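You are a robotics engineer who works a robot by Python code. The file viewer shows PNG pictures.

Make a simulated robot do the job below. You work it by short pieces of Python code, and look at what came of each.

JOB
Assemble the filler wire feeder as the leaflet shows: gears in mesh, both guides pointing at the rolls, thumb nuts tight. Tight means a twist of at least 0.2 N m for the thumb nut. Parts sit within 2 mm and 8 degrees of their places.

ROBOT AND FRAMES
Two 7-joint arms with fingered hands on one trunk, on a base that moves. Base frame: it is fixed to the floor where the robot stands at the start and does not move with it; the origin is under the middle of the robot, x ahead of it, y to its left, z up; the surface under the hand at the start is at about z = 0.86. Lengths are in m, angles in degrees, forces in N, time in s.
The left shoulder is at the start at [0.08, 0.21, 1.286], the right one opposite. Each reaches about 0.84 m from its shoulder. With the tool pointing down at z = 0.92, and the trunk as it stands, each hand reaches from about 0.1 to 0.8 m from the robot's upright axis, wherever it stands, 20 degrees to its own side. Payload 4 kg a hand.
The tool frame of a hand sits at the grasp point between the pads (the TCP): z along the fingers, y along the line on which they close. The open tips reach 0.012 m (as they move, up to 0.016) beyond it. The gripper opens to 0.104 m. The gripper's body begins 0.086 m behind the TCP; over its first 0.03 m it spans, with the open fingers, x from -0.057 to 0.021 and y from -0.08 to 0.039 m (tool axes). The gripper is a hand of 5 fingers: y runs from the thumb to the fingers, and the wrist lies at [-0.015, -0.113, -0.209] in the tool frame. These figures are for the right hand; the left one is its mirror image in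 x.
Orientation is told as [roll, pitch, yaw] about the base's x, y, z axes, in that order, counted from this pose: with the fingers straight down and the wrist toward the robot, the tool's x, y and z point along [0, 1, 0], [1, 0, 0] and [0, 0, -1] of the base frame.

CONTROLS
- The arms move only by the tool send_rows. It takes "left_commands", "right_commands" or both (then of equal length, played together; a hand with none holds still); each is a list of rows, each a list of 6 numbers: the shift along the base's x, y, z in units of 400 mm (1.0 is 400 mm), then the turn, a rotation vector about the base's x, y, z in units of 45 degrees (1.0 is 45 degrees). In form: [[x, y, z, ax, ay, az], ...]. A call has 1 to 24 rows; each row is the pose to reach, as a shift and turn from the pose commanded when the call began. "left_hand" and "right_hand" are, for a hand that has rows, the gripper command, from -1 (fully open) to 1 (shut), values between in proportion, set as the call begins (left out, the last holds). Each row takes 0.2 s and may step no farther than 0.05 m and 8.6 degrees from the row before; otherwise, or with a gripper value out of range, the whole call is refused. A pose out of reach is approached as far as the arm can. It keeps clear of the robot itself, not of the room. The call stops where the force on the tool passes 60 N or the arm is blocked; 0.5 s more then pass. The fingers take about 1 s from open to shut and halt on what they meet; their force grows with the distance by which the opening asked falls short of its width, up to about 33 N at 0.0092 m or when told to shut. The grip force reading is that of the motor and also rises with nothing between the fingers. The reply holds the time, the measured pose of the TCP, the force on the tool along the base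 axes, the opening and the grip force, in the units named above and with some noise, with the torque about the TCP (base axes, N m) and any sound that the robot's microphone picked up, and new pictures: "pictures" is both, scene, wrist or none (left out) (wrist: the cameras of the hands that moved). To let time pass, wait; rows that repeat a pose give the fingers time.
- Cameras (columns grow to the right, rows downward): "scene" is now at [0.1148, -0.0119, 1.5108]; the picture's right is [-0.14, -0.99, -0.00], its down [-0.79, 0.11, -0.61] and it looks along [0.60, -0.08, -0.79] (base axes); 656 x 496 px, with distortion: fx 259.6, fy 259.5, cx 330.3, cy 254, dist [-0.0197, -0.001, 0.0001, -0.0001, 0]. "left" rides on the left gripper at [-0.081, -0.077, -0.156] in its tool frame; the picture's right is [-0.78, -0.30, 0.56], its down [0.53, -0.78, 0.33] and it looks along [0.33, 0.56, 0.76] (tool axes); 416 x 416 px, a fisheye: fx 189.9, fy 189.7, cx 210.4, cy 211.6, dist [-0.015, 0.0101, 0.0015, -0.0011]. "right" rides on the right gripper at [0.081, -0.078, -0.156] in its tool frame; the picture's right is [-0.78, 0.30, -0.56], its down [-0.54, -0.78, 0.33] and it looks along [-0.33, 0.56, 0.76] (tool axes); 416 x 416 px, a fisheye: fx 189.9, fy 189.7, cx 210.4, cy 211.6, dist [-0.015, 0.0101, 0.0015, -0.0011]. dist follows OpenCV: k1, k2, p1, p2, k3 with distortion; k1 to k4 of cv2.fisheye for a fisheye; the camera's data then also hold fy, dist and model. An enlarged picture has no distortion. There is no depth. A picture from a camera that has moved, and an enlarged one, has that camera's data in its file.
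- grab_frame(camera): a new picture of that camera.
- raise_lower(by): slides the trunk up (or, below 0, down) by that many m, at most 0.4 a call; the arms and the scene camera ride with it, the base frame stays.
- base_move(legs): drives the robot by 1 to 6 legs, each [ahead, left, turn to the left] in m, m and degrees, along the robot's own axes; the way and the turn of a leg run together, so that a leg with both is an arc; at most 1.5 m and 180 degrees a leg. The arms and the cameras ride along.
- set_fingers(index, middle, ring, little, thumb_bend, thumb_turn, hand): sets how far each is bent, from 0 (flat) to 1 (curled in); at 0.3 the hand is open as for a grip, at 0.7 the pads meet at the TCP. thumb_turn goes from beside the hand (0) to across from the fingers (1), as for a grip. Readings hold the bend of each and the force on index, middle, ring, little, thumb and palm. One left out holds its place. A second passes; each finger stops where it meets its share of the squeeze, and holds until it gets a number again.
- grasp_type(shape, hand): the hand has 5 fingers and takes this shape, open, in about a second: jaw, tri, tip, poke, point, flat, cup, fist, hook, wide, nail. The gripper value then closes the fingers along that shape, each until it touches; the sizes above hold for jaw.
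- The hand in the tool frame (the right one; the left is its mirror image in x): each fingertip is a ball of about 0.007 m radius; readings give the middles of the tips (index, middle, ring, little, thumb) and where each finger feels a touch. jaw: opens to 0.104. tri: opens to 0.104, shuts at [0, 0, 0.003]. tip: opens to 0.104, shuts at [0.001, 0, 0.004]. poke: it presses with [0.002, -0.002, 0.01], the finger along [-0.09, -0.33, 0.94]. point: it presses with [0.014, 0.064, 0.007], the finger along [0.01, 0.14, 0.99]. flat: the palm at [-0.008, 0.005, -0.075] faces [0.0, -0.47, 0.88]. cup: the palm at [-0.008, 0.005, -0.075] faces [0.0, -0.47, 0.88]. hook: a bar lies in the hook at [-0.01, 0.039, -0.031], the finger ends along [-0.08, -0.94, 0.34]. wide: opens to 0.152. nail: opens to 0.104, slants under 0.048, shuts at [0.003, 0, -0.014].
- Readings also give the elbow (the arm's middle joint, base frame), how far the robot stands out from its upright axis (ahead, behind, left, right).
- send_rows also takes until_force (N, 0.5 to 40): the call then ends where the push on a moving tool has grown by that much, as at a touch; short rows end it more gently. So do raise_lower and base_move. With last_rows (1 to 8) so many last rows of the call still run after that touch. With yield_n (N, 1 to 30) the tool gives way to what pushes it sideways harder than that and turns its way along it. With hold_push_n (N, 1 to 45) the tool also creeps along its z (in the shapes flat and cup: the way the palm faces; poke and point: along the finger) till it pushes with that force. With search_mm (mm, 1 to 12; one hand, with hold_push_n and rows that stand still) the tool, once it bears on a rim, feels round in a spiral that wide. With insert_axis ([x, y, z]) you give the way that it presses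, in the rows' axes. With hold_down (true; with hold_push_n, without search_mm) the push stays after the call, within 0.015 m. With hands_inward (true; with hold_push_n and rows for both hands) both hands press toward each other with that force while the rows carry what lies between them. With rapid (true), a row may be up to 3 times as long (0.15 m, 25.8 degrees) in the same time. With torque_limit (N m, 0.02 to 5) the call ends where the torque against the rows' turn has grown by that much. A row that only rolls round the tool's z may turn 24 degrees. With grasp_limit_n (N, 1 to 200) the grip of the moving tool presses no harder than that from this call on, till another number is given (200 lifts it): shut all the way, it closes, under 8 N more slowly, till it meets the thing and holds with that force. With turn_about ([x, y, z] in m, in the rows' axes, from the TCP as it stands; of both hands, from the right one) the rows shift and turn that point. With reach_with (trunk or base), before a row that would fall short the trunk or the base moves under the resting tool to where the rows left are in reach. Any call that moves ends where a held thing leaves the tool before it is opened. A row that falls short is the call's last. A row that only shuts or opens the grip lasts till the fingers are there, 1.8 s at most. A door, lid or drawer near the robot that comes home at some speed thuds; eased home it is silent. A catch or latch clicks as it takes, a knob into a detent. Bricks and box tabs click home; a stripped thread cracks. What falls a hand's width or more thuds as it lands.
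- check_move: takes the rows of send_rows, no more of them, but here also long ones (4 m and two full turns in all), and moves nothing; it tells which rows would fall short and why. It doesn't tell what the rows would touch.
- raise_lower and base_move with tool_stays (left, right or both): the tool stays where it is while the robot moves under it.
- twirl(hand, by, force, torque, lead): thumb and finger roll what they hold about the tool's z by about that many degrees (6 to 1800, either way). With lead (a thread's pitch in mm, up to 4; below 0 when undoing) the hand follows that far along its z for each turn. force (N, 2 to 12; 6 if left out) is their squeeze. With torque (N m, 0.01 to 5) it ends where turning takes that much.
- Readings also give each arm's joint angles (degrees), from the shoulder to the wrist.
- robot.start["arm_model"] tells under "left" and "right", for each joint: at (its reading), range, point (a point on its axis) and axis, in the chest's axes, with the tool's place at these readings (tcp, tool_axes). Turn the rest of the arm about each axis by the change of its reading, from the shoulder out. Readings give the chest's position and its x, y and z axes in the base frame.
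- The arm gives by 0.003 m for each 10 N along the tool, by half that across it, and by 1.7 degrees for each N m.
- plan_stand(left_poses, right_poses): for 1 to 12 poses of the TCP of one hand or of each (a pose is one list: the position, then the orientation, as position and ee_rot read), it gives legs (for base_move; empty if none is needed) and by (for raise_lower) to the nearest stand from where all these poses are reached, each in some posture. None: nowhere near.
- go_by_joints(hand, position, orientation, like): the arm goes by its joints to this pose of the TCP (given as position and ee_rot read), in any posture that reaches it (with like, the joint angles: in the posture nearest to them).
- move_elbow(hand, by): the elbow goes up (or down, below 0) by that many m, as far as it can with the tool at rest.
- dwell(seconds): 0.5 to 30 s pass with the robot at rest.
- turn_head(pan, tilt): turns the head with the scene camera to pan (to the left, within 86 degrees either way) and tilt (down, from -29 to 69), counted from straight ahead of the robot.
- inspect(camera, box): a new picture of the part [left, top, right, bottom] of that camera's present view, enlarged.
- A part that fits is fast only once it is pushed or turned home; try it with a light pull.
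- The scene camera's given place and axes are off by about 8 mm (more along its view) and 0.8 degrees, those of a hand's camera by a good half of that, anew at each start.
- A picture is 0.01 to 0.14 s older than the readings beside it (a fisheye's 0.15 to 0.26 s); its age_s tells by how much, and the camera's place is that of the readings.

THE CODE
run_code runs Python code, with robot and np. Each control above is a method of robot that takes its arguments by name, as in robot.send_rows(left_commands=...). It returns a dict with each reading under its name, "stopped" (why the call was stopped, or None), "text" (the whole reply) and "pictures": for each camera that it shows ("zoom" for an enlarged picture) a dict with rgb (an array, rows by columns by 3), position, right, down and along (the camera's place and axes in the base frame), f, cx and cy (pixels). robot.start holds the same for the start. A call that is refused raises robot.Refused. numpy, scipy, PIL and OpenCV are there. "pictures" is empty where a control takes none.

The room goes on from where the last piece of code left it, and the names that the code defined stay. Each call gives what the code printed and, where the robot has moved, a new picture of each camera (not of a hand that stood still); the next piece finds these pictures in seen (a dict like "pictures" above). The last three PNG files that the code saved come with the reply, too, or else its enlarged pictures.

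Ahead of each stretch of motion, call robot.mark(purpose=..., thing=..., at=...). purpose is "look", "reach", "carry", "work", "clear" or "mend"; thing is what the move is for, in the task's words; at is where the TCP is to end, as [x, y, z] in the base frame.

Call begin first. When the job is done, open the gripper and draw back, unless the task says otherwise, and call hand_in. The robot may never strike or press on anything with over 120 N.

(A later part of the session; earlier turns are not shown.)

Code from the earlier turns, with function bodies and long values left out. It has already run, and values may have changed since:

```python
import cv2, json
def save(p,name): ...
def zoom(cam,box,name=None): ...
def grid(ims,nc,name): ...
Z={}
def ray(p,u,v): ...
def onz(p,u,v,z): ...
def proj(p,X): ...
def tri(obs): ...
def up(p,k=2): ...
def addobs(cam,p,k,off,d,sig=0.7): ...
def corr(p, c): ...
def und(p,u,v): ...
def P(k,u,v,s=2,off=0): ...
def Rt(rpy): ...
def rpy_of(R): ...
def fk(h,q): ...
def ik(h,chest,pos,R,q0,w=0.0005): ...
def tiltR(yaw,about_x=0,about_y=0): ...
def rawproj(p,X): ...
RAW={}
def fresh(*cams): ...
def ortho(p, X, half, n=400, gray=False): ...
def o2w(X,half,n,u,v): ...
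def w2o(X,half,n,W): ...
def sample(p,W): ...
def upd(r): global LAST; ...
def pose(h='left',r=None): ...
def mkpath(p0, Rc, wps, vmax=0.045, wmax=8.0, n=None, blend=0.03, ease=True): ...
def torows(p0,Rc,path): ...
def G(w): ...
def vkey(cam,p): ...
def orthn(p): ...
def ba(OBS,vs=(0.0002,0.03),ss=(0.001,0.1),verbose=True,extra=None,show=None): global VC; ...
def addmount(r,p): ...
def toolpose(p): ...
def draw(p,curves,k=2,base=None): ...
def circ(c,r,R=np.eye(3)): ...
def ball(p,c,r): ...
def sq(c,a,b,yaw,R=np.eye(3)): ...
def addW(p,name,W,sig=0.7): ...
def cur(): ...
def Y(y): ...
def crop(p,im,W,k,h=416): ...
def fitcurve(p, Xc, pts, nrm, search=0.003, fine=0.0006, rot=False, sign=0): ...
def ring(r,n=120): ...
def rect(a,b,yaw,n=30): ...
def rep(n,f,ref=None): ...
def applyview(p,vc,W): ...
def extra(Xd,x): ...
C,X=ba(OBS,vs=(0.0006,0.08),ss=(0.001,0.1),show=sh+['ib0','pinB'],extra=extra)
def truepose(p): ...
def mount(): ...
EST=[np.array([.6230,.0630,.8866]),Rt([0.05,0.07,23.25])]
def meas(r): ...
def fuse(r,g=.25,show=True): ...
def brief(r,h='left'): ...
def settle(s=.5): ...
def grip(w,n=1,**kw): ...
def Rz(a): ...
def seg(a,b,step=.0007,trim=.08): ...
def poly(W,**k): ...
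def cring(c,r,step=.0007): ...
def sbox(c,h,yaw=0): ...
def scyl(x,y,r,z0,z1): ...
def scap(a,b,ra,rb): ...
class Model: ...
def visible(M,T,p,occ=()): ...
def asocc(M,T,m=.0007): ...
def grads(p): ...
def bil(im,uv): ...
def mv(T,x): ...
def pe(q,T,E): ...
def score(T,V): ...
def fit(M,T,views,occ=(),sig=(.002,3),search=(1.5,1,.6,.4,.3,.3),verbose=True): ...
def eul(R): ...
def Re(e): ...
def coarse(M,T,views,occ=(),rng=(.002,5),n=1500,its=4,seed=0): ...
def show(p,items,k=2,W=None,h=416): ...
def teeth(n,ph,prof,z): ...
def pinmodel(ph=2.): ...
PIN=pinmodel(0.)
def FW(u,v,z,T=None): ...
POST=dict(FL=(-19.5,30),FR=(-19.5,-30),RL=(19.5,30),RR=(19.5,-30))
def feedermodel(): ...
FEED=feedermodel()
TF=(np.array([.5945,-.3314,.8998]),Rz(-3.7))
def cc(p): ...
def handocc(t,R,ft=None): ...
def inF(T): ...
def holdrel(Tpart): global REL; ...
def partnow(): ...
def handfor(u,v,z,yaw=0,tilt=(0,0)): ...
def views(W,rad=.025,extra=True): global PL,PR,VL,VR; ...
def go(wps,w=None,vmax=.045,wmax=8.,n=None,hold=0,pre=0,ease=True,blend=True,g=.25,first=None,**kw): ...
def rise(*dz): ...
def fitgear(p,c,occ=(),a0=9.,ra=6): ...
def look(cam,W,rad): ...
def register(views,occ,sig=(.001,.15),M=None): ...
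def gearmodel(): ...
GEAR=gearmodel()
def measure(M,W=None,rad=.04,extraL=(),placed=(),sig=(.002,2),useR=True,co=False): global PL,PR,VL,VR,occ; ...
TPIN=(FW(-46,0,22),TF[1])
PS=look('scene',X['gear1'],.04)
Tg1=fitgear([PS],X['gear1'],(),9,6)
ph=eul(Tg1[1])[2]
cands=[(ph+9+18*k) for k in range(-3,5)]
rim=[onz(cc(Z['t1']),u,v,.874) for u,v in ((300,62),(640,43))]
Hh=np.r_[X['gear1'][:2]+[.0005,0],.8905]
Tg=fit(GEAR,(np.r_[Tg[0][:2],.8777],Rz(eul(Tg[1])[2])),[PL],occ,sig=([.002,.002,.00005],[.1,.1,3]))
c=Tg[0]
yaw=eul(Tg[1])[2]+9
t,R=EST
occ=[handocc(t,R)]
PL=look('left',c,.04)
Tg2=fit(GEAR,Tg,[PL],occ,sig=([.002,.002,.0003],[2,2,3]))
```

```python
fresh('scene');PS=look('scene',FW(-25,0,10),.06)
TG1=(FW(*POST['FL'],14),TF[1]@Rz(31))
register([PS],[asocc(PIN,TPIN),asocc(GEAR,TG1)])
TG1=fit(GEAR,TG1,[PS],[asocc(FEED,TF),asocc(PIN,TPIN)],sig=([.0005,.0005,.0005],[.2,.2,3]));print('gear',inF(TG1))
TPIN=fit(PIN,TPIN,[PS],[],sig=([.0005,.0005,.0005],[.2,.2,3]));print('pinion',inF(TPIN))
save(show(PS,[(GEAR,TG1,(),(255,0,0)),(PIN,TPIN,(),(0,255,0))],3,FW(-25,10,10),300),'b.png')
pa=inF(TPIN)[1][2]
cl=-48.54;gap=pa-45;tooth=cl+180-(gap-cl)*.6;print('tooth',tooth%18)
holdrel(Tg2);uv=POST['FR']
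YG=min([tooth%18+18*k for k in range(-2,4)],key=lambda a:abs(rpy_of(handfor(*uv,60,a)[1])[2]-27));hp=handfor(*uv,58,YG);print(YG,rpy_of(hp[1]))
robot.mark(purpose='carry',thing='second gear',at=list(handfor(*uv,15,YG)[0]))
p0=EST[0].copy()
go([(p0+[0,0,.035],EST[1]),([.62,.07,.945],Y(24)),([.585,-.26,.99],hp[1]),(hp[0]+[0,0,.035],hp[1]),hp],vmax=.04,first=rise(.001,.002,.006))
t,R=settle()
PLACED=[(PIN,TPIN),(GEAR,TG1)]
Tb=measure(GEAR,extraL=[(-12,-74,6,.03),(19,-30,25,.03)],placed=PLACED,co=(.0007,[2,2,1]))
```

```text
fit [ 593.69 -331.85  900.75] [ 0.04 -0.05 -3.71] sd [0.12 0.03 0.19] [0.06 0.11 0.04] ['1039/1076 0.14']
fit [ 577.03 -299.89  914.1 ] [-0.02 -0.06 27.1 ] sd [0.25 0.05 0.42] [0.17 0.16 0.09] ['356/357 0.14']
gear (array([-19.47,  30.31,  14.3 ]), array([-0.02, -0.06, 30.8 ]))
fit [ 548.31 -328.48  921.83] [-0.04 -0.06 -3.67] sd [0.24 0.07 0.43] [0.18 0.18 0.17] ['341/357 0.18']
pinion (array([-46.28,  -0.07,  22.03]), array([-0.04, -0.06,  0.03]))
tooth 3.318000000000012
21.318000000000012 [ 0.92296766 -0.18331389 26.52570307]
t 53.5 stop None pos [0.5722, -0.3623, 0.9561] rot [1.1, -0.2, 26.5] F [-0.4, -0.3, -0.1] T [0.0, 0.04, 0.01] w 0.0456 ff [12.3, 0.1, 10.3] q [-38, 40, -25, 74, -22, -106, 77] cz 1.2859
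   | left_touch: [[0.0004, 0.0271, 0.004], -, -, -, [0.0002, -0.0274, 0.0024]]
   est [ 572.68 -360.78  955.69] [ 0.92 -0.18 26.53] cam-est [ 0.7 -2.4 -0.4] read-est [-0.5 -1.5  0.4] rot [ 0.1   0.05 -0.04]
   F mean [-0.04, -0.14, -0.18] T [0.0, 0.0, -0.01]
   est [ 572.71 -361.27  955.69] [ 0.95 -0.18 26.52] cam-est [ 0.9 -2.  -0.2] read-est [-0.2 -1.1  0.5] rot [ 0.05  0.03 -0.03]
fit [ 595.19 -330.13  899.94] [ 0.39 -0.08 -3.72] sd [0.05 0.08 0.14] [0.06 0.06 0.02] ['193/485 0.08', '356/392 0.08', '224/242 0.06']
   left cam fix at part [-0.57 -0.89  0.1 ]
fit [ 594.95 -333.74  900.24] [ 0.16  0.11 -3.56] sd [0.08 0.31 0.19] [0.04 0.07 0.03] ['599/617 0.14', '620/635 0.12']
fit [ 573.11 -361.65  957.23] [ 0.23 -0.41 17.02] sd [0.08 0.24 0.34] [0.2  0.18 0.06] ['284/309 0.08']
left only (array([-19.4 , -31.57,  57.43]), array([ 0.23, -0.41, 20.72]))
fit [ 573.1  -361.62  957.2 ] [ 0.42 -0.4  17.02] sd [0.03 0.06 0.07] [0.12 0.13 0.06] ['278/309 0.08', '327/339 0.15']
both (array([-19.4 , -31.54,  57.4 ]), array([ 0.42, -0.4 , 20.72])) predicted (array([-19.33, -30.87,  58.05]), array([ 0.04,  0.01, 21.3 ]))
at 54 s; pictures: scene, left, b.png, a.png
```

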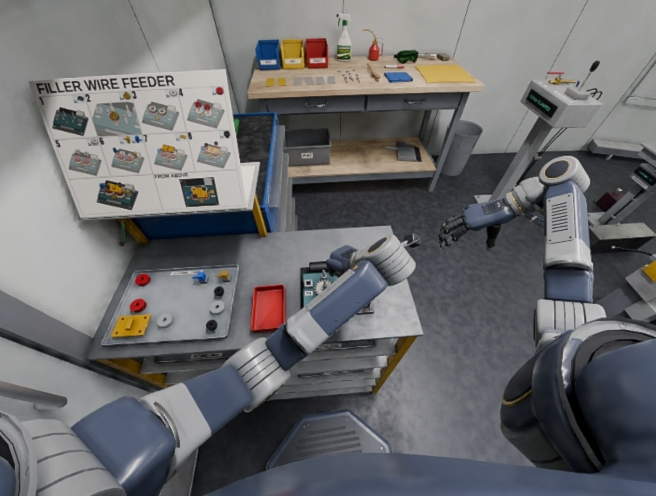

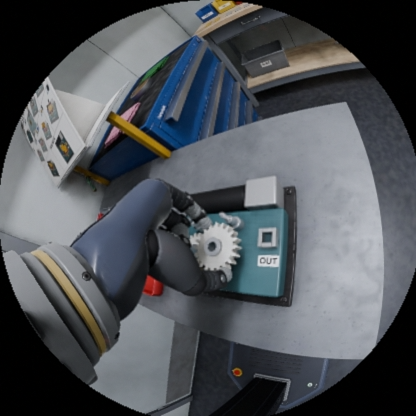

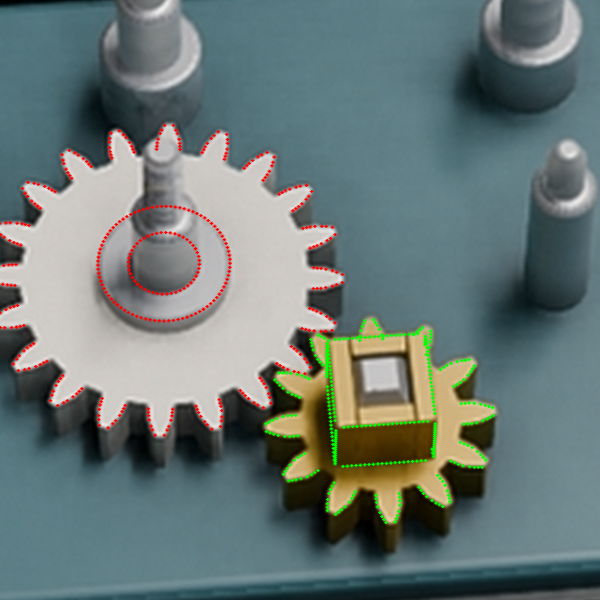

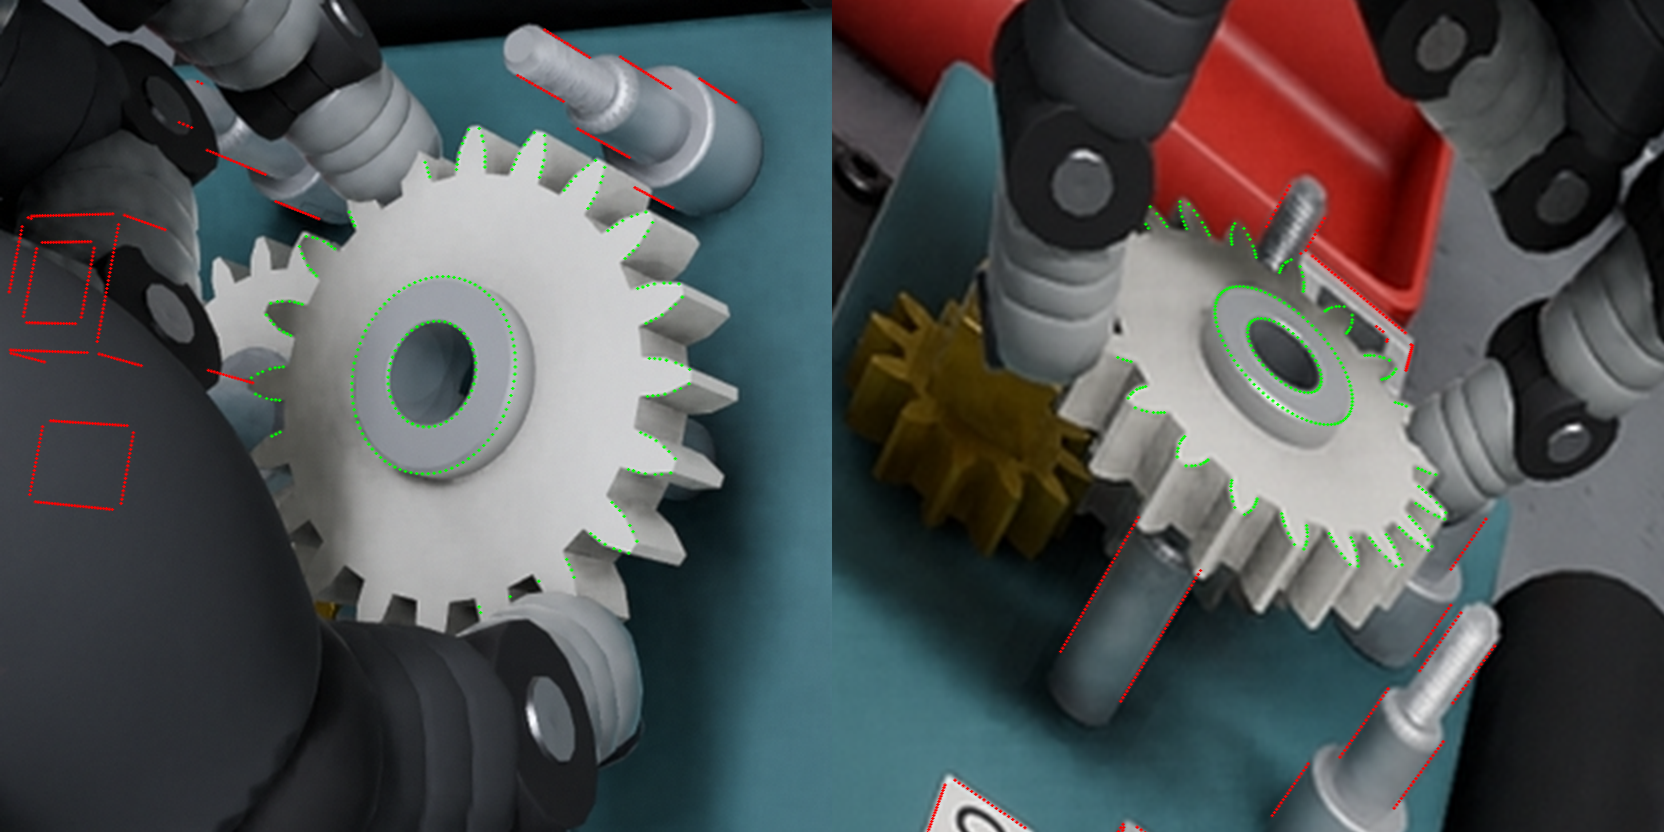

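```python
from matplotlib.path import Path as MPath
HP=MPath([(0,240),(75,240),(125,186),(150,175),(177,180),(198,205),(198,245),(207,265),(205,292),(180,298),(150,280),(125,305),(115,355),(60,416),(0,416)])
_visible=visible
def visible(M,T,p,occ=()):
    E=_visible(M,T,p,occ)
    if p['cam']=='left' and M is FEED and len(E):
        q=dict(RAW['left']);c=cc(p);q.update({k:c[k] for k in('position','right','down','along')})
        E=E[~HP.contains_points(rawproj(q,E[:,:3]@T[1].T+T[0]))]
    return E
Tb=measure(GEAR,extraL=[(-12,-74,6,.03),(19,-30,25,.03)],placed=PLACED,co=(.0007,[2,2,1]))
holdrel(Tb)
go([handfor(*uv,54.5,YG),handfor(*uv,15.3,YG)],vmax=.0035,wmax=1.5,until_force=4)
t,R=settle();print(inF(partnow()))
Tb=measure(GEAR,extraL=[(-12,-74,6,.03),(19,-30,25,.03)],placed=PLACED,co=(.001,[3,3,1]))
```

```text
Traceback (most recent call last):
  File "code45", line 1, in <module>
    from matplotlib.path import Path as MPath
ModuleNotFoundError: No module named 'matplotlib'
at 54 s; pictures: none, as the robot has not moved
```

```python
HM=np.zeros((416,416),np.uint8);cv2.fillPoly(HM,[np.array([(0,240),(75,240),(125,186),(150,175),(177,180),(198,205),(198,245),(207,265),(205,292),(180,298),(150,280),(125,305),(115,355),(60,416),(0,416)])],1)
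_visible=visible
def visible(M,T,p,occ=()):
    E=_visible(M,T,p,occ)
    if p['cam']=='left' and M is FEED and len(E):
        q=dict(RAW['left']);c=cc(p);q.update({k:c[k] for k in('position','right','down','along')})
        uv_=rawproj(q,E[:,:3]@T[1].T+T[0]).round().astype(int).clip(0,415);E=E[HM[uv_[:,1],uv_[:,0]]==0]
    return E
Tb=measure(GEAR,extraL=[(-12,-74,6,.03),(19,-30,25,.03)],placed=PLACED,co=(.0007,[2,2,1]))
holdrel(Tb)
go([handfor(*uv,54.5,YG),handfor(*uv,15.3,YG)],vmax=.0035,wmax=1.5,until_force=4)
t,R=settle();print(inF(partnow()))
Tb=measure(GEAR,extraL=[(-12,-74,6,.03),(19,-30,25,.03)],placed=PLACED,co=(.001,[3,3,1]))
```

```text
fit [ 595.2  -330.08  899.59] [ 0.27 -0.01 -3.69] sd [0.05 0.08 0.23] [0.11 0.08 0.02] ['110/120 0.07', '352/393 0.08', '211/230 0.06']
   left cam fix at part [-0.68 -1.04  0.37]
fit [ 594.95 -333.73  900.23] [ 0.15  0.1  -3.56] sd [0.08 0.31 0.19] [0.04 0.07 0.03] ['598/617 0.14', '620/635 0.12']
fit [ 573.   -361.81  957.51] [ 0.3 -0.5 17. ] sd [0.08 0.24 0.34] [0.2  0.18 0.06] ['287/311 0.08']
left only (array([-19.49, -31.74,  57.71]), array([ 0.3, -0.5, 20.7]))
fit [ 573.06 -361.6   957.21] [ 0.54 -0.47 17.02] sd [0.03 0.06 0.07] [0.12 0.13 0.06] ['281/309 0.08', '326/338 0.16']
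both (array([-19.44, -31.52,  57.41]), array([ 0.54, -0.47, 20.72])) predicted (array([-19.33, -30.87,  58.05]), array([ 0.04,  0.01, 21.3 ]))
t 57.3 stop None pos [0.5723, -0.3606, 0.9128] rot [0.5, 0.3, 27.0] F [2.5, -1.0, -0.7] T [-0.02, 0.0, 0.0] w 0.0456 ff [13.3, 0.0, 10.2] q [-38, 36, -24, 71, -23, -101, 80] cz 1.2859
   | left_touch: [[0.0005, 0.027, 0.0036], -, -, -, [-0.0004, -0.0272, 0.0033]]
   est [ 572.84 -360.15  913.62] [ 0.51  0.37 27.1 ] cam-est [-1.  -0.4 -0.5] read-est [-0.5 -0.4 -0.8] rot [-0.05 -0.03 -0.07]
   F mean [1.5, -0.42, 0.42] T [-0.03, -0.01, -0.02]
   est [ 572.84 -360.15  913.62] [ 0.51  0.37 27.1 ] cam-est [-1.1 -0.4 -0.5] read-est [-0.6 -0.4 -0.8] rot [-0.04 -0.02 -0.07]
(array([-19.71, -30.12,  15.13]), array([-0.01, -0.  , 21.3 ]))
fit [ 595.07 -331.91  900.3 ] [ 0.1   0.26 -3.72] sd [0.05 0.06 0.14] [0.1  0.08 0.02] ['192/206 0.07', '321/360 0.07', '161/172 0.04']
   left cam fix at part [-0.62  0.53 -0.55]
fit [ 594.89 -333.94  900.13] [ 0.08  0.13 -3.52] sd [0.09 0.33 0.21] [0.05 0.07 0.03] ['654/770 0.21', '656/770 0.19']
fit [ 572.86 -359.94  915.42] [-0.33 -0.4  17.96] sd [0.08 0.24 0.37] [0.2  0.2  0.08] ['250/301 0.08']
left only (array([-19.75, -29.88,  15.62]), array([-0.33, -0.4 , 21.66]))
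fit [ 572.82 -360.04  915.59] [-0.03 -0.35 18.07] sd [0.03 0.07 0.09] [0.13 0.15 0.07] ['251/302 0.08', '294/340 0.15']
both (array([-19.79, -29.98,  15.79]), array([-0.03, -0.35, 21.77])) predicted (array([-19.71, -30.12,  15.13]), array([-0.01, -0.  , 21.3 ]))
at 58 s; pictures: scene, left, a.png
```

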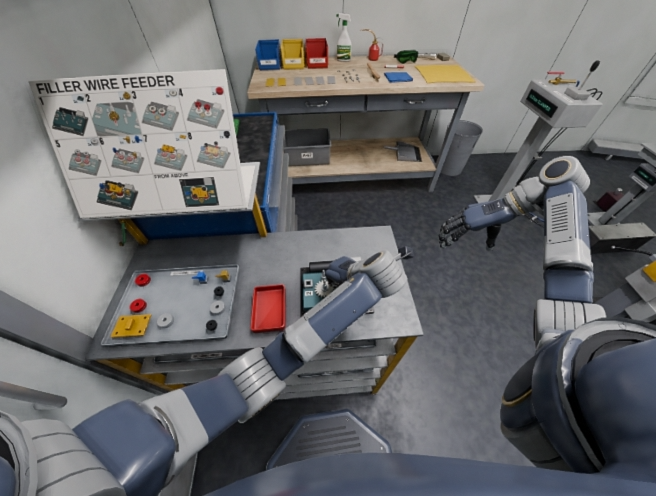

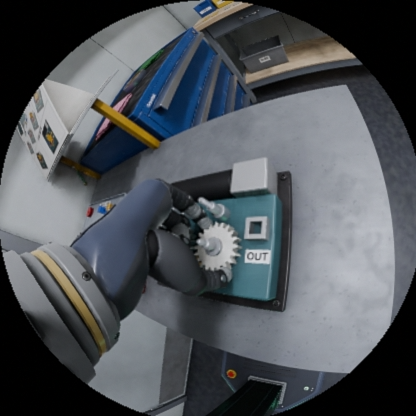

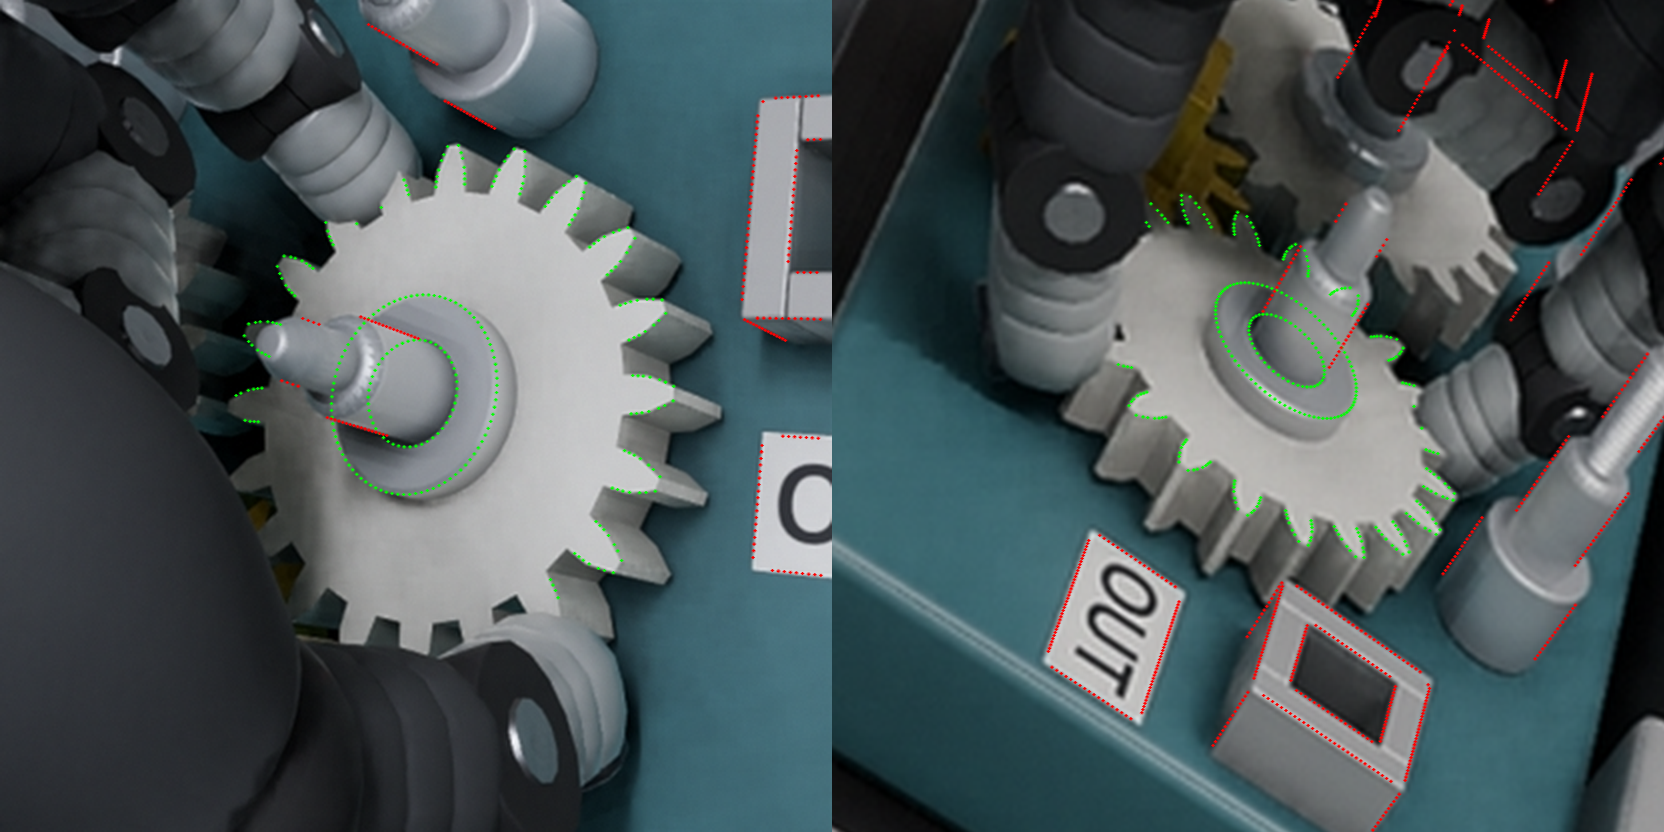

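```python
fresh('scene','right')
Z['e1']=look('scene',[.74,-.125,1.08],.05);Z['e2']=look('scene',[.765,.30,1.07],.06);Z['e3']=look('scene',[.70,.23,.875],.05);Z['e4']=look('right',[.74,-.125,1.08],.06);Z['e5']=look('left',[.74,-.125,1.08],.06);Z['e6']=look('right',[.70,.23,.875],.05)
grid([Z[k]['rgb'] for k in('e1','e2','e4','e5')],2,'a.png')
Z['w3']['cam']='scene';Z['l2']['cam']='left'
def gridlines(im,Xc,half,n,step=.01):
    im=im.copy()
    for k in np.arange(-half//step,half//step+1):
        u=int(round((n-1)/2+k*step*n/2/half));im[u:u+1,::6]=(255,255,0);im[::6,u:u+1]=(255,255,0)
    return im
grid([gridlines(ortho(p,np.r_[X['red1'][:2],z],.05,500),0,.05,500) for p in (Z['e3'],Z['t1']) for z in (.8777,.8717,.8637)],3,'b.png')
```

```text
at 58 s; pictures: a.png, b.png
```

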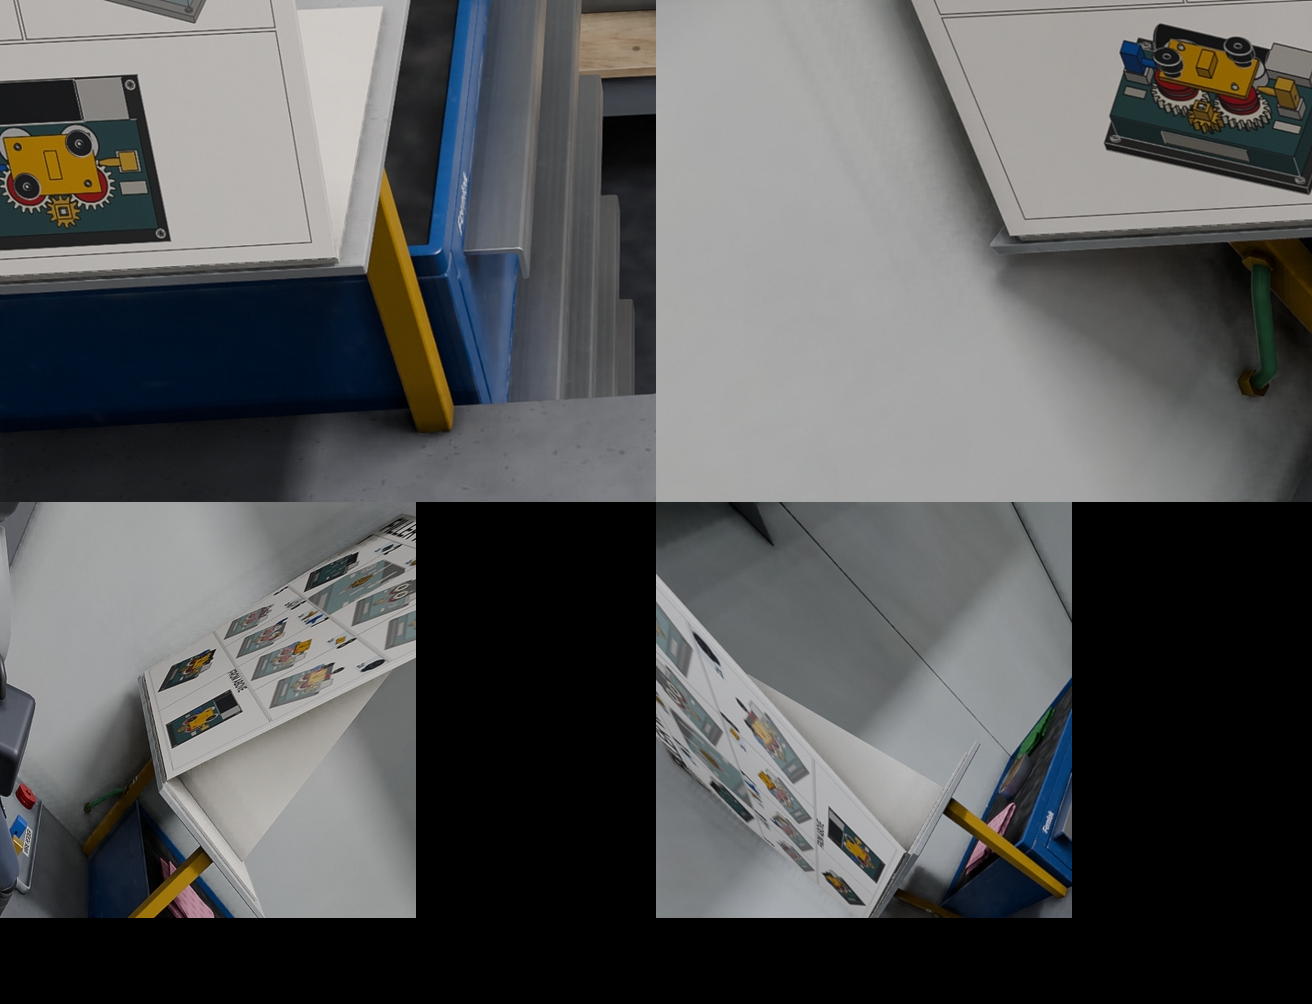

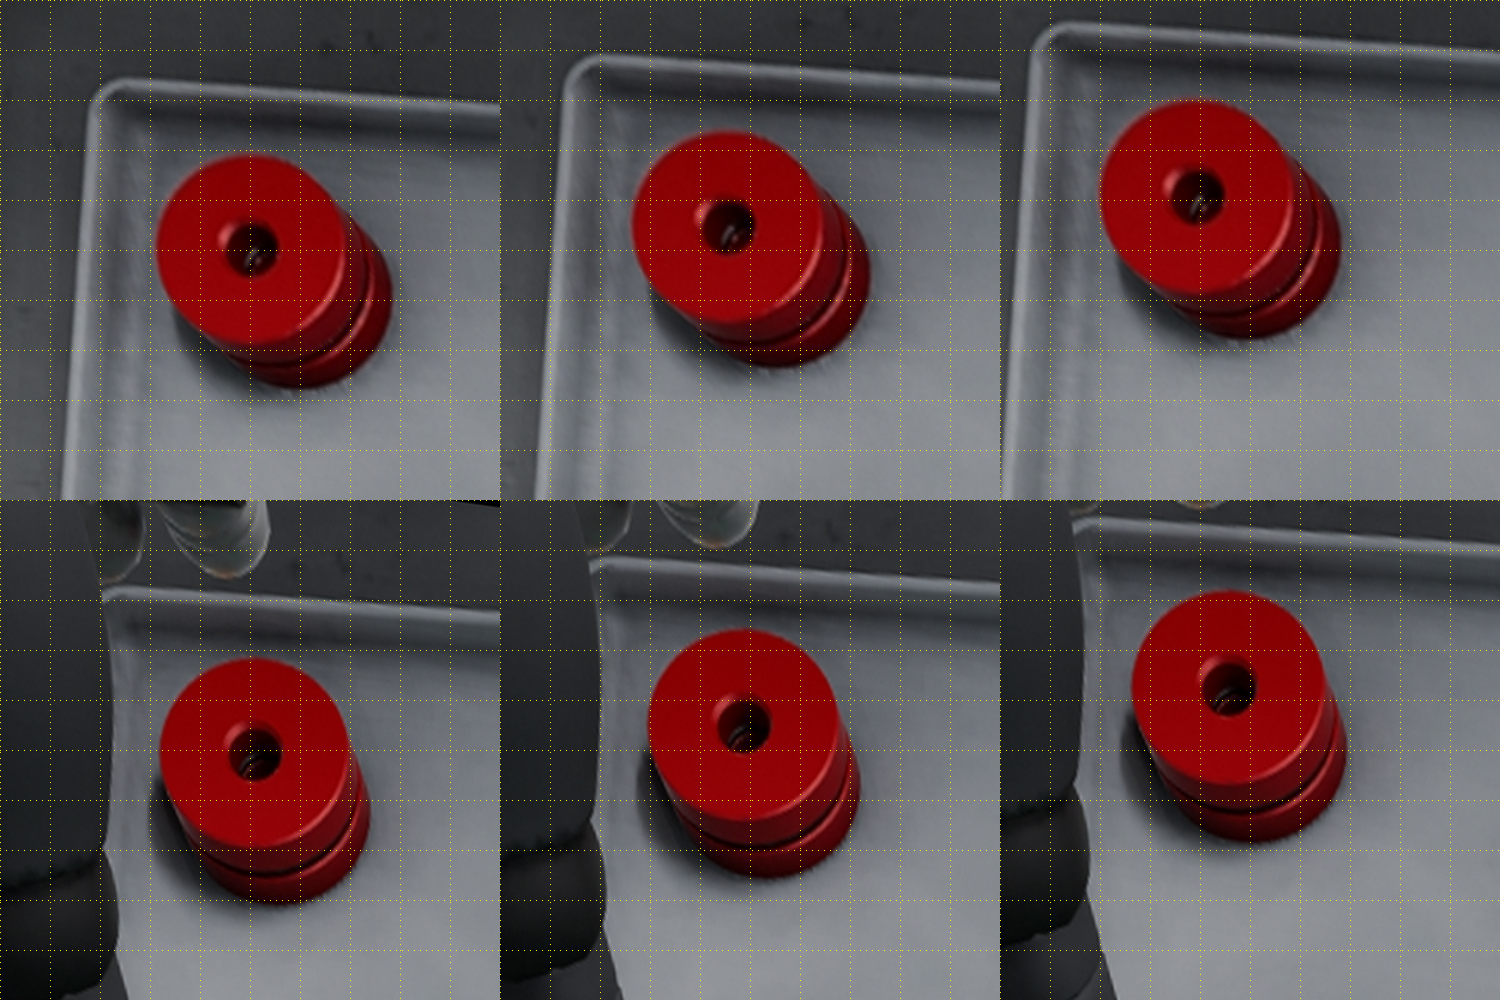

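```python
print('ledge R',tri([(cc(Z['e1']),364,268),(cc(Z['e4']),160,288),(cc(Z['e5']),258,354),(cc(Z['w3']),600,84)]))
print('ledge L',tri([(cc(Z['e2']),335,244),(cc(Z['e4']),139,176),(cc(Z['w3']),72.5,107)]))
def rollmodel(groove):
    E=[cring([0,0,0],.0061),cring([0,0,-.0004],.01875),cring([0,0,-.0136],.01875)]
    return Model(E,[scyl(0,0,.0186,-.0138,-.0003)],[(0,0,.01895,-.005,-.001),(0,0,.01895,-.013,-.009)] if groove else [(0,0,.01895,-.013,-.001)])
RED=rollmodel(True);GREY=rollmodel(False)
robot.mark(purpose='clear',thing='second gear',at=list(EST[0]+[0,0,.055]))
go([(EST[0]+[0,0,.055],EST[1])],w=.059,pre=1,first=rise(.002,.01),vmax=.025,ease=False)
yaw=15;Hh=np.r_[X['red2'][:2],.894]
robot.mark(purpose='reach',thing='first red roll',at=list(X['red2']-[0,0,.001]))
go([([.575,-.28,.98],Y(24)),([.612,.18,.95],Y(yaw)),(Hh+[0,0,.03],Y(yaw)),(Hh,Y(yaw))],w=.049,vmax=.048)
t,R=settle();occ=[handocc(t,R)]
def fitround(M,p,c,occ,rng=.0015):
    T=coarse(M,(c,np.eye(3)),p,occ,rng=([rng,rng,.00001],.001),n=500,its=1);T=(np.r_[T[0][:2],c[2]],np.eye(3))
    T=fit(M,T,p,occ,sig=([.002,.002,.00005],[.1,.1,.01]));print('in tool',(EST[1].T@(T[0]-EST[0])*1e3).round(2));return T
PL=look('left',X['red2'],.03);Tr=fitround(RED,[PL],np.r_[X['red2'][:2],.8777],occ)
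fresh('scene');PS=look('scene',FW(-25,0,10),.06)
grid([show(PL,[(RED,Tr,occ,(0,255,0))]),crop(PS,up(PS,2),FW(-25,0,10),2)],2,'a.png')
```

```text
ledge R (array([ 0.74235326, -0.13555342,  1.06784155]), [0.0005054800716055232, 0.0007265079137865416, 0.0017110613461325276, 0.0008709273445847326])
ledge L (array([0.77279891, 0.30706122, 1.06943051]), [0.0009133987054673965, 0.0010224320923447254, 0.000822218745681045])
t 60.1 stop None pos [0.5725, -0.361, 0.9672] rot [0.4, 0.3, 27.1] F [0.4, 0.4, 1.0] T [0.01, 0.0, -0.01] w 0.059 ff [0.0, 0.0, 0.0] q [-37, 41, -26, 75, -21, -108, 77] cz 1.2855
   est [ 572.62 -360.26  968.46] [ 0.5   0.37 27.09] cam-est [-0.2 -1.7 -1.4] read-est [-0.1 -0.7 -1.3] rot [-0.1 -0.1 -0. ]
t 63.5 stop None pos [0.6176, 0.2256, 0.894] rot [-0.2, 0.2, 15.2] F [-0.1, -0.1, -0.6] T [0.01, 0.06, 0.04] w 0.048 ff [0.1, 0.1, 0.0] q [36, 26, 7, 79, 14, -72, -28] cz 1.285
   est [617.98 222.01 894.  ] [ 0.  0. 15.] cam-est [-0.5  1.9 -0.7] read-est [-0.4  3.6  0. ] rot [-0.29  0.16  0.22]
   F mean [-0.32, -0.52, -0.18] T [0.01, -0.01, 0.02]
   est [617.87 222.7  893.91] [-0.06  0.06 15.06] cam-est [-0.   2.4 -0.6] read-est [-0.3  2.6 -0.4] rot [-0.04  0.12  0.21]
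fit [618.13 219.59 877.74] [ 0.08 -0.09 -0.  ] sd [0.03 0.03 0.05] [0.09 0.09 0.01] ['275/328 0.10']
in tool [-3.66 -0.66 16.05]
at 64 s; pictures: scene, left, a.png
```

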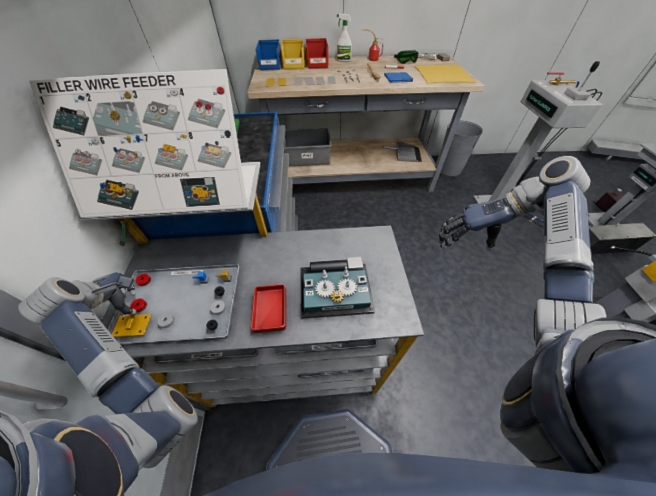

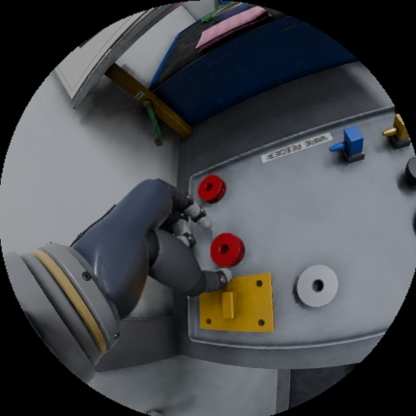

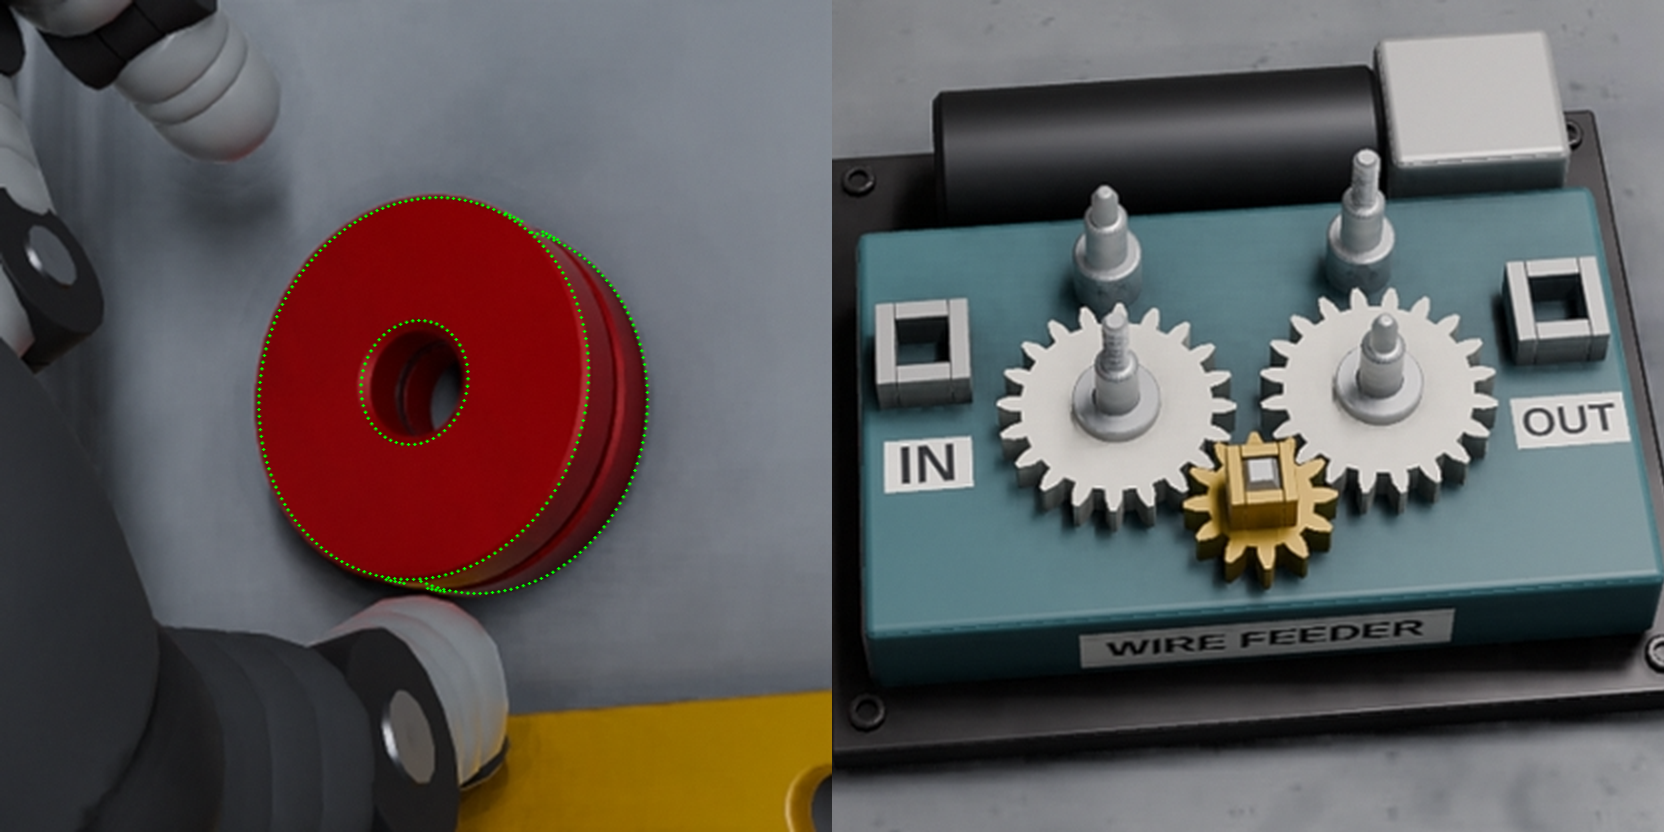

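```python
c=Tr[0];yaw=48
go([(np.r_[c[:2],.892],Y(yaw))],w=.047,wmax=8)
go([(np.r_[c[:2],.8768],Y(yaw))],vmax=.004,until_force=2.5)
t,R=settle();occ=[handocc(t,R)]
PL=look('left',c,.035);Tr=fitround(RED,[PL],c,occ)
save(show(PL,[(RED,Tr,occ,(0,255,0))]),'a.png')
```

```text
t 65.5 stop None pos [0.6202, 0.2197, 0.8926] rot [0.0, -0.3, 47.9] F [-0.1, 0.6, 0.5] T [0.02, 0.01, 0.03] w 0.047 ff [0.0, 0.1, 0.1] q [25, 23, 7, 82, -13, -69, 16] cz 1.285
   est [618.13 219.59 892.  ] [ 0.  0. 48.] cam-est [ 2.  -0.6 -0.6] read-est [2.1 0.1 0.6] rot [ 0.24 -0.21  0.  ]
t 67.0 stop None pos [0.618, 0.2189, 0.8782] rot [0.0, -0.2, 47.9] F [0.4, -0.5, -0.4] T [0.02, 0.03, 0.03] w 0.047 ff [0.1, 0.0, 0.0] q [25, 22, 7, 81, -13, -67, 16] cz 1.285
   est [618.13 219.59 876.8 ] [ 0.  0. 48.] cam-est [-0.3 -1.4  0.6] read-est [-0.1 -0.7  1.4] rot [ 0.11 -0.16 -0.05]
   F mean [0.1, -0.29, -0.16] T [0.0, -0.02, 0.0]
   est [618.08 219.33 877.05] [-0.01 -0.05 47.99] cam-est [0.2 0.1 0.8] read-est [-0.5  1.1  0.5] rot [ 0.13 -0.08 -0.11]
fit [617.41 221.6  877.78] [ 0.14 -0.05 -0.  ] sd [0.02 0.04 0.05] [0.08 0.09 0.01] ['260/291 0.09']
in tool [ 1.89  1.16 -0.55]
at 67 s; pictures: scene, left, a.png
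```

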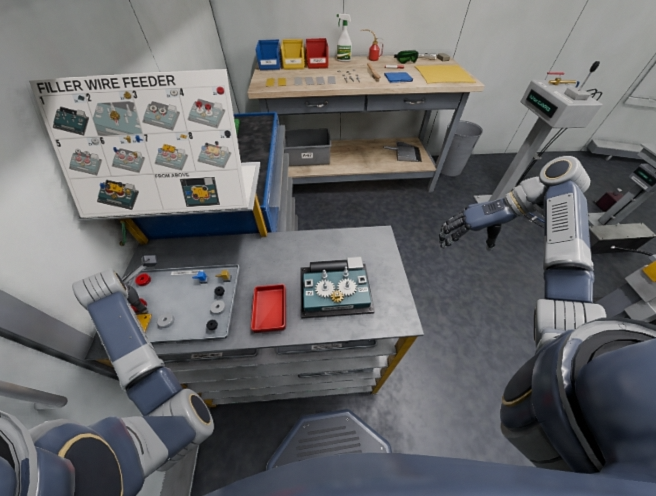

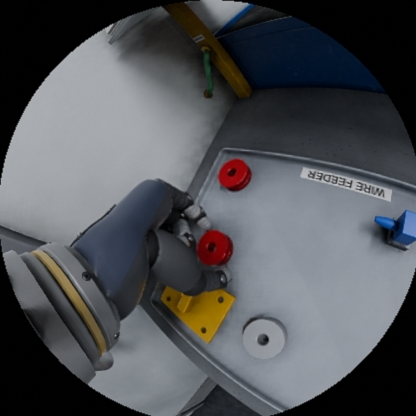

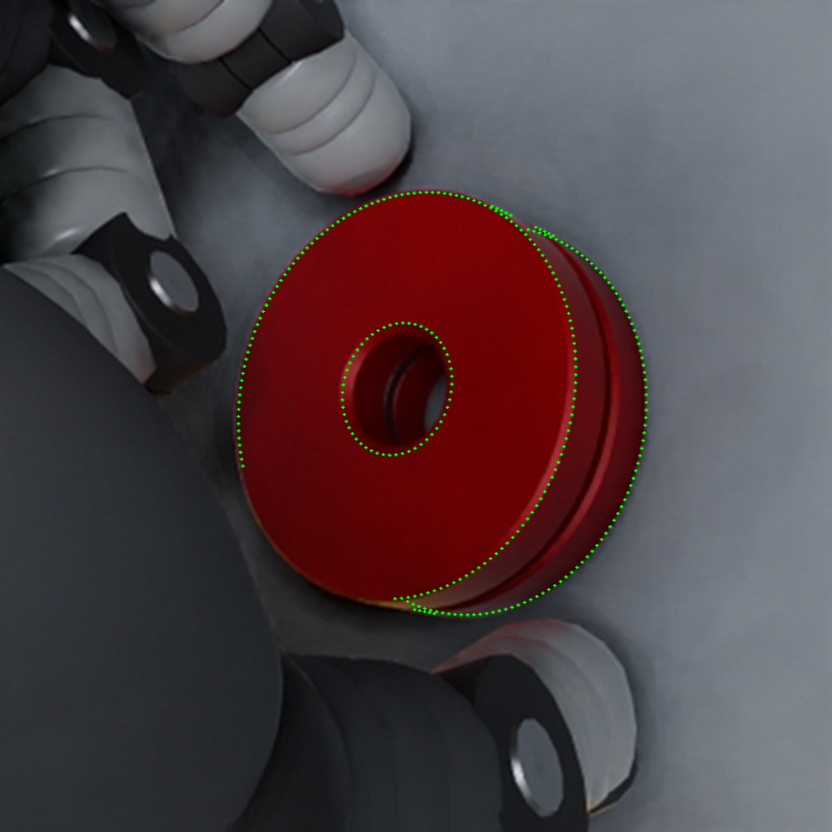

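```python
go([(np.r_[Tr[0][:2],.8764],Y(yaw))],n=1)
r=grip(0,grasp_limit_n=12)
t,R=EST;occ=[handocc(t,R)];PL=look('left',c,.035)
Tr2=fit(RED,(np.r_[t[:2],.8777],np.eye(3)),[PL],occ,sig=([.002,.002,.0003],[2,2,.01]));print('in tool',R.T@(Tr2[0]-t)*1e3)
save(show(PL,[(RED,Tr2,occ,(0,255,0))],1),'a.png')
```

```text
t 68.1 stop None pos [0.6167, 0.221, 0.8769] rot [-0.2, 0.1, 47.9] F [-0.2, -0.8, -1.0] T [-0.02, 0.03, -0.03] w 0.0468 ff [0.2, 0.1, 0.1] q [26, 23, 8, 80, -12, -67, 16] cz 1.285
   est [617.41 221.6  876.4 ] [ 0.  0. 48.] cam-est [-1.4 -0.5 -0.9] read-est [-0.7 -0.6  0.5] rot [-0.29 -0.05 -0.06]
t 69.6 stop None pos [0.6169, 0.2208, 0.8768] rot [-0.2, 0.1, 47.9] F [0.2, 0.6, 0.2] T [0.02, -0.01, 0.02] w 0.0326 ff [10.5, 0.1, 10.2] q [26, 23, 8, 80, -12, -67, 16] cz 1.285
   | left_mean force: [0.13, -0.01, -0.04]
   | left_touch: [[0.0009, 0.0185, 0.004], -, -, -, [0.0006, -0.0206, 0.0038]]
   est [617.15 221.47 876.35] [-0.06  0.04 47.99] cam-est [-0.9 -0.6 -1. ] read-est [-0.3 -0.7  0.5] rot [-0.21 -0.04 -0.05]
   tips [0.0008, 0.0211, 0.0038] [0.0005, -0.0247, 0.003]
fit [616.8  221.42 877.98] [-1.   -0.59  0.01] sd [0.03 0.17 0.24] [0.18 0.26 0.01] ['198/223 0.09']
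in tool [ 0.22057615 -0.06370696 -1.69425904]
at 70 s; pictures: scene, left, a.png
```

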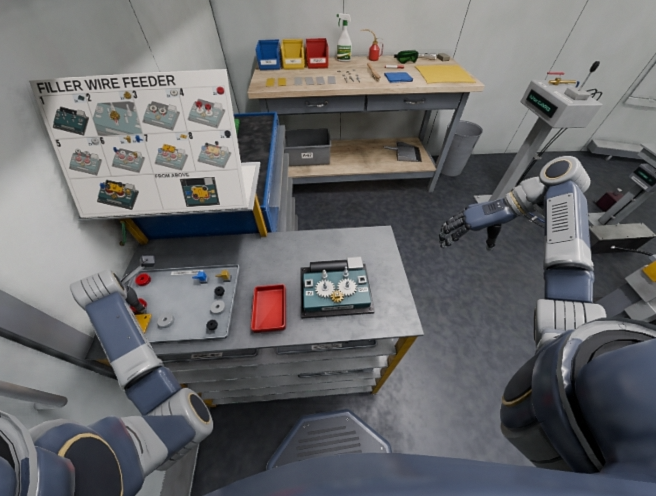

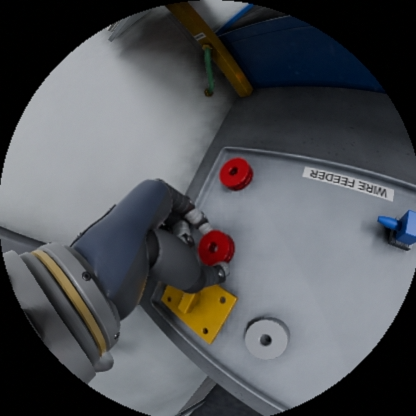

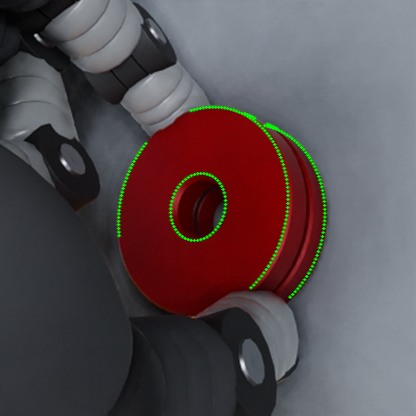

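```python
fresh('scene');PS=look('scene',FW(-25,0,10),.06)
TG2=(FW(*POST['FR'],14),TF[1]@Rz(21.7))
register([PS],[asocc(PIN,TPIN),asocc(GEAR,TG1),asocc(GEAR,TG2)])
TG2=fit(GEAR,TG2,[PS],[asocc(FEED,TF),asocc(PIN,TPIN)],sig=([.0005,.0005,.0005],[.2,.2,3]));print('gear2',inF(TG2))
PLACED=[(PIN,TPIN),(GEAR,TG1),(GEAR,TG2)]
holdrel(Tr2);uv=POST['FR'];YG=-14.3
hp=handfor(uv[0],uv[1]+3,57.5,YG)
robot.mark(purpose='carry',thing='first red roll',at=list(handfor(*uv,28.5,YG)[0]))
p0=EST[0].copy()
go([(p0+[0,0,.045],EST[1]),([.605,.12,.96],Y(44)),([.58,-.26,.99],hp[1]),(hp[0]+[0,0,.035],hp[1]),hp],vmax=.045)
t,R=settle()
Tb=measure(RED,rad=.03,extraL=[(-12,-74,6,.03),(19,-30,25,.03)],placed=PLACED,sig=(.002,[3,3,.01]),co=(.0007,[2,2,.01]))
```

```text
fit [ 593.62 -331.75  900.99] [ 0.07 -0.1  -3.67] sd [0.12 0.03 0.19] [0.06 0.11 0.04] ['1018/1046 0.14']
fit [ 572.96 -359.88  913.91] [-0.03 -0.04 19.11] sd [0.24 0.08 0.42] [0.17 0.16 0.09] ['362/368 0.15']
gear2 (array([-19.66, -29.81,  14.11]), array([-0.03, -0.04, 22.81]))
t 73.4 stop None pos [0.5736, -0.3587, 0.9539] rot [1.0, -0.2, 30.0] F [-0.3, 0.2, -1.3] T [-0.04, -0.01, -0.03] w 0.0324 ff [10.2, 0.0, 10.2] q [-40, 40, -22, 72, -24, -108, 79] cz 1.2848
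   | left_touch: [[-0.0005, 0.0168, 0.0038], -, -, -, [-0.0022, -0.0198, 0.0029]]
   est [ 573.46 -357.21  955.6 ] [ 1.   -0.28 29.97] cam-est [-0.2 -0.6 -1.8] read-est [ 0.1 -1.5 -1.7] rot [-0.07  0.09  0.15]
   F mean [0.14, -0.06, -0.98] T [-0.01, 0.0, -0.01]
   est [ 573.45 -357.48  955.16] [ 1.   -0.25 30.01] cam-est [-0.2 -0.5 -1.2] read-est [ 0.  -1.4 -1.1] rot [-0.08  0.06  0.1 ]
fit [ 595.38 -330.58  900.47] [ 0.13 -0.04 -3.76] sd [0.05 0.08 0.23] [0.12 0.08 0.03] ['104/111 0.06', '348/394 0.08', '207/221 0.06']
   left cam fix at part [-0.8  -0.72 -0.59]
fit [ 594.97 -333.8   900.32] [ 0.17  0.13 -3.55] sd [0.09 0.33 0.22] [0.09 0.08 0.03] ['563/584 0.18', '590/602 0.15']
fit [ 573.42 -360.55  956.4 ] [  1.63   1.31 -17.86] sd [0.05 0.14 0.22] [0.15 0.24 0.01] ['205/222 0.05']
left only (array([-19.15, -30.45,  56.6 ]), array([  1.63,   1.31, -14.16]))
fit [ 573.8  -359.61  954.85] [  2.24   1.11 -17.84] sd [0.03 0.05 0.07] [0.12 0.2  0.01] ['195/218 0.06', '229/237 0.19']
both (array([-18.83, -29.49,  55.05]), array([  2.24,   1.11, -14.14])) predicted (array([-19.49, -27.5 ,  56.78]), array([ -0.05,   0.02, -14.24]))
at 74 s; pictures: scene, left, a.png
```

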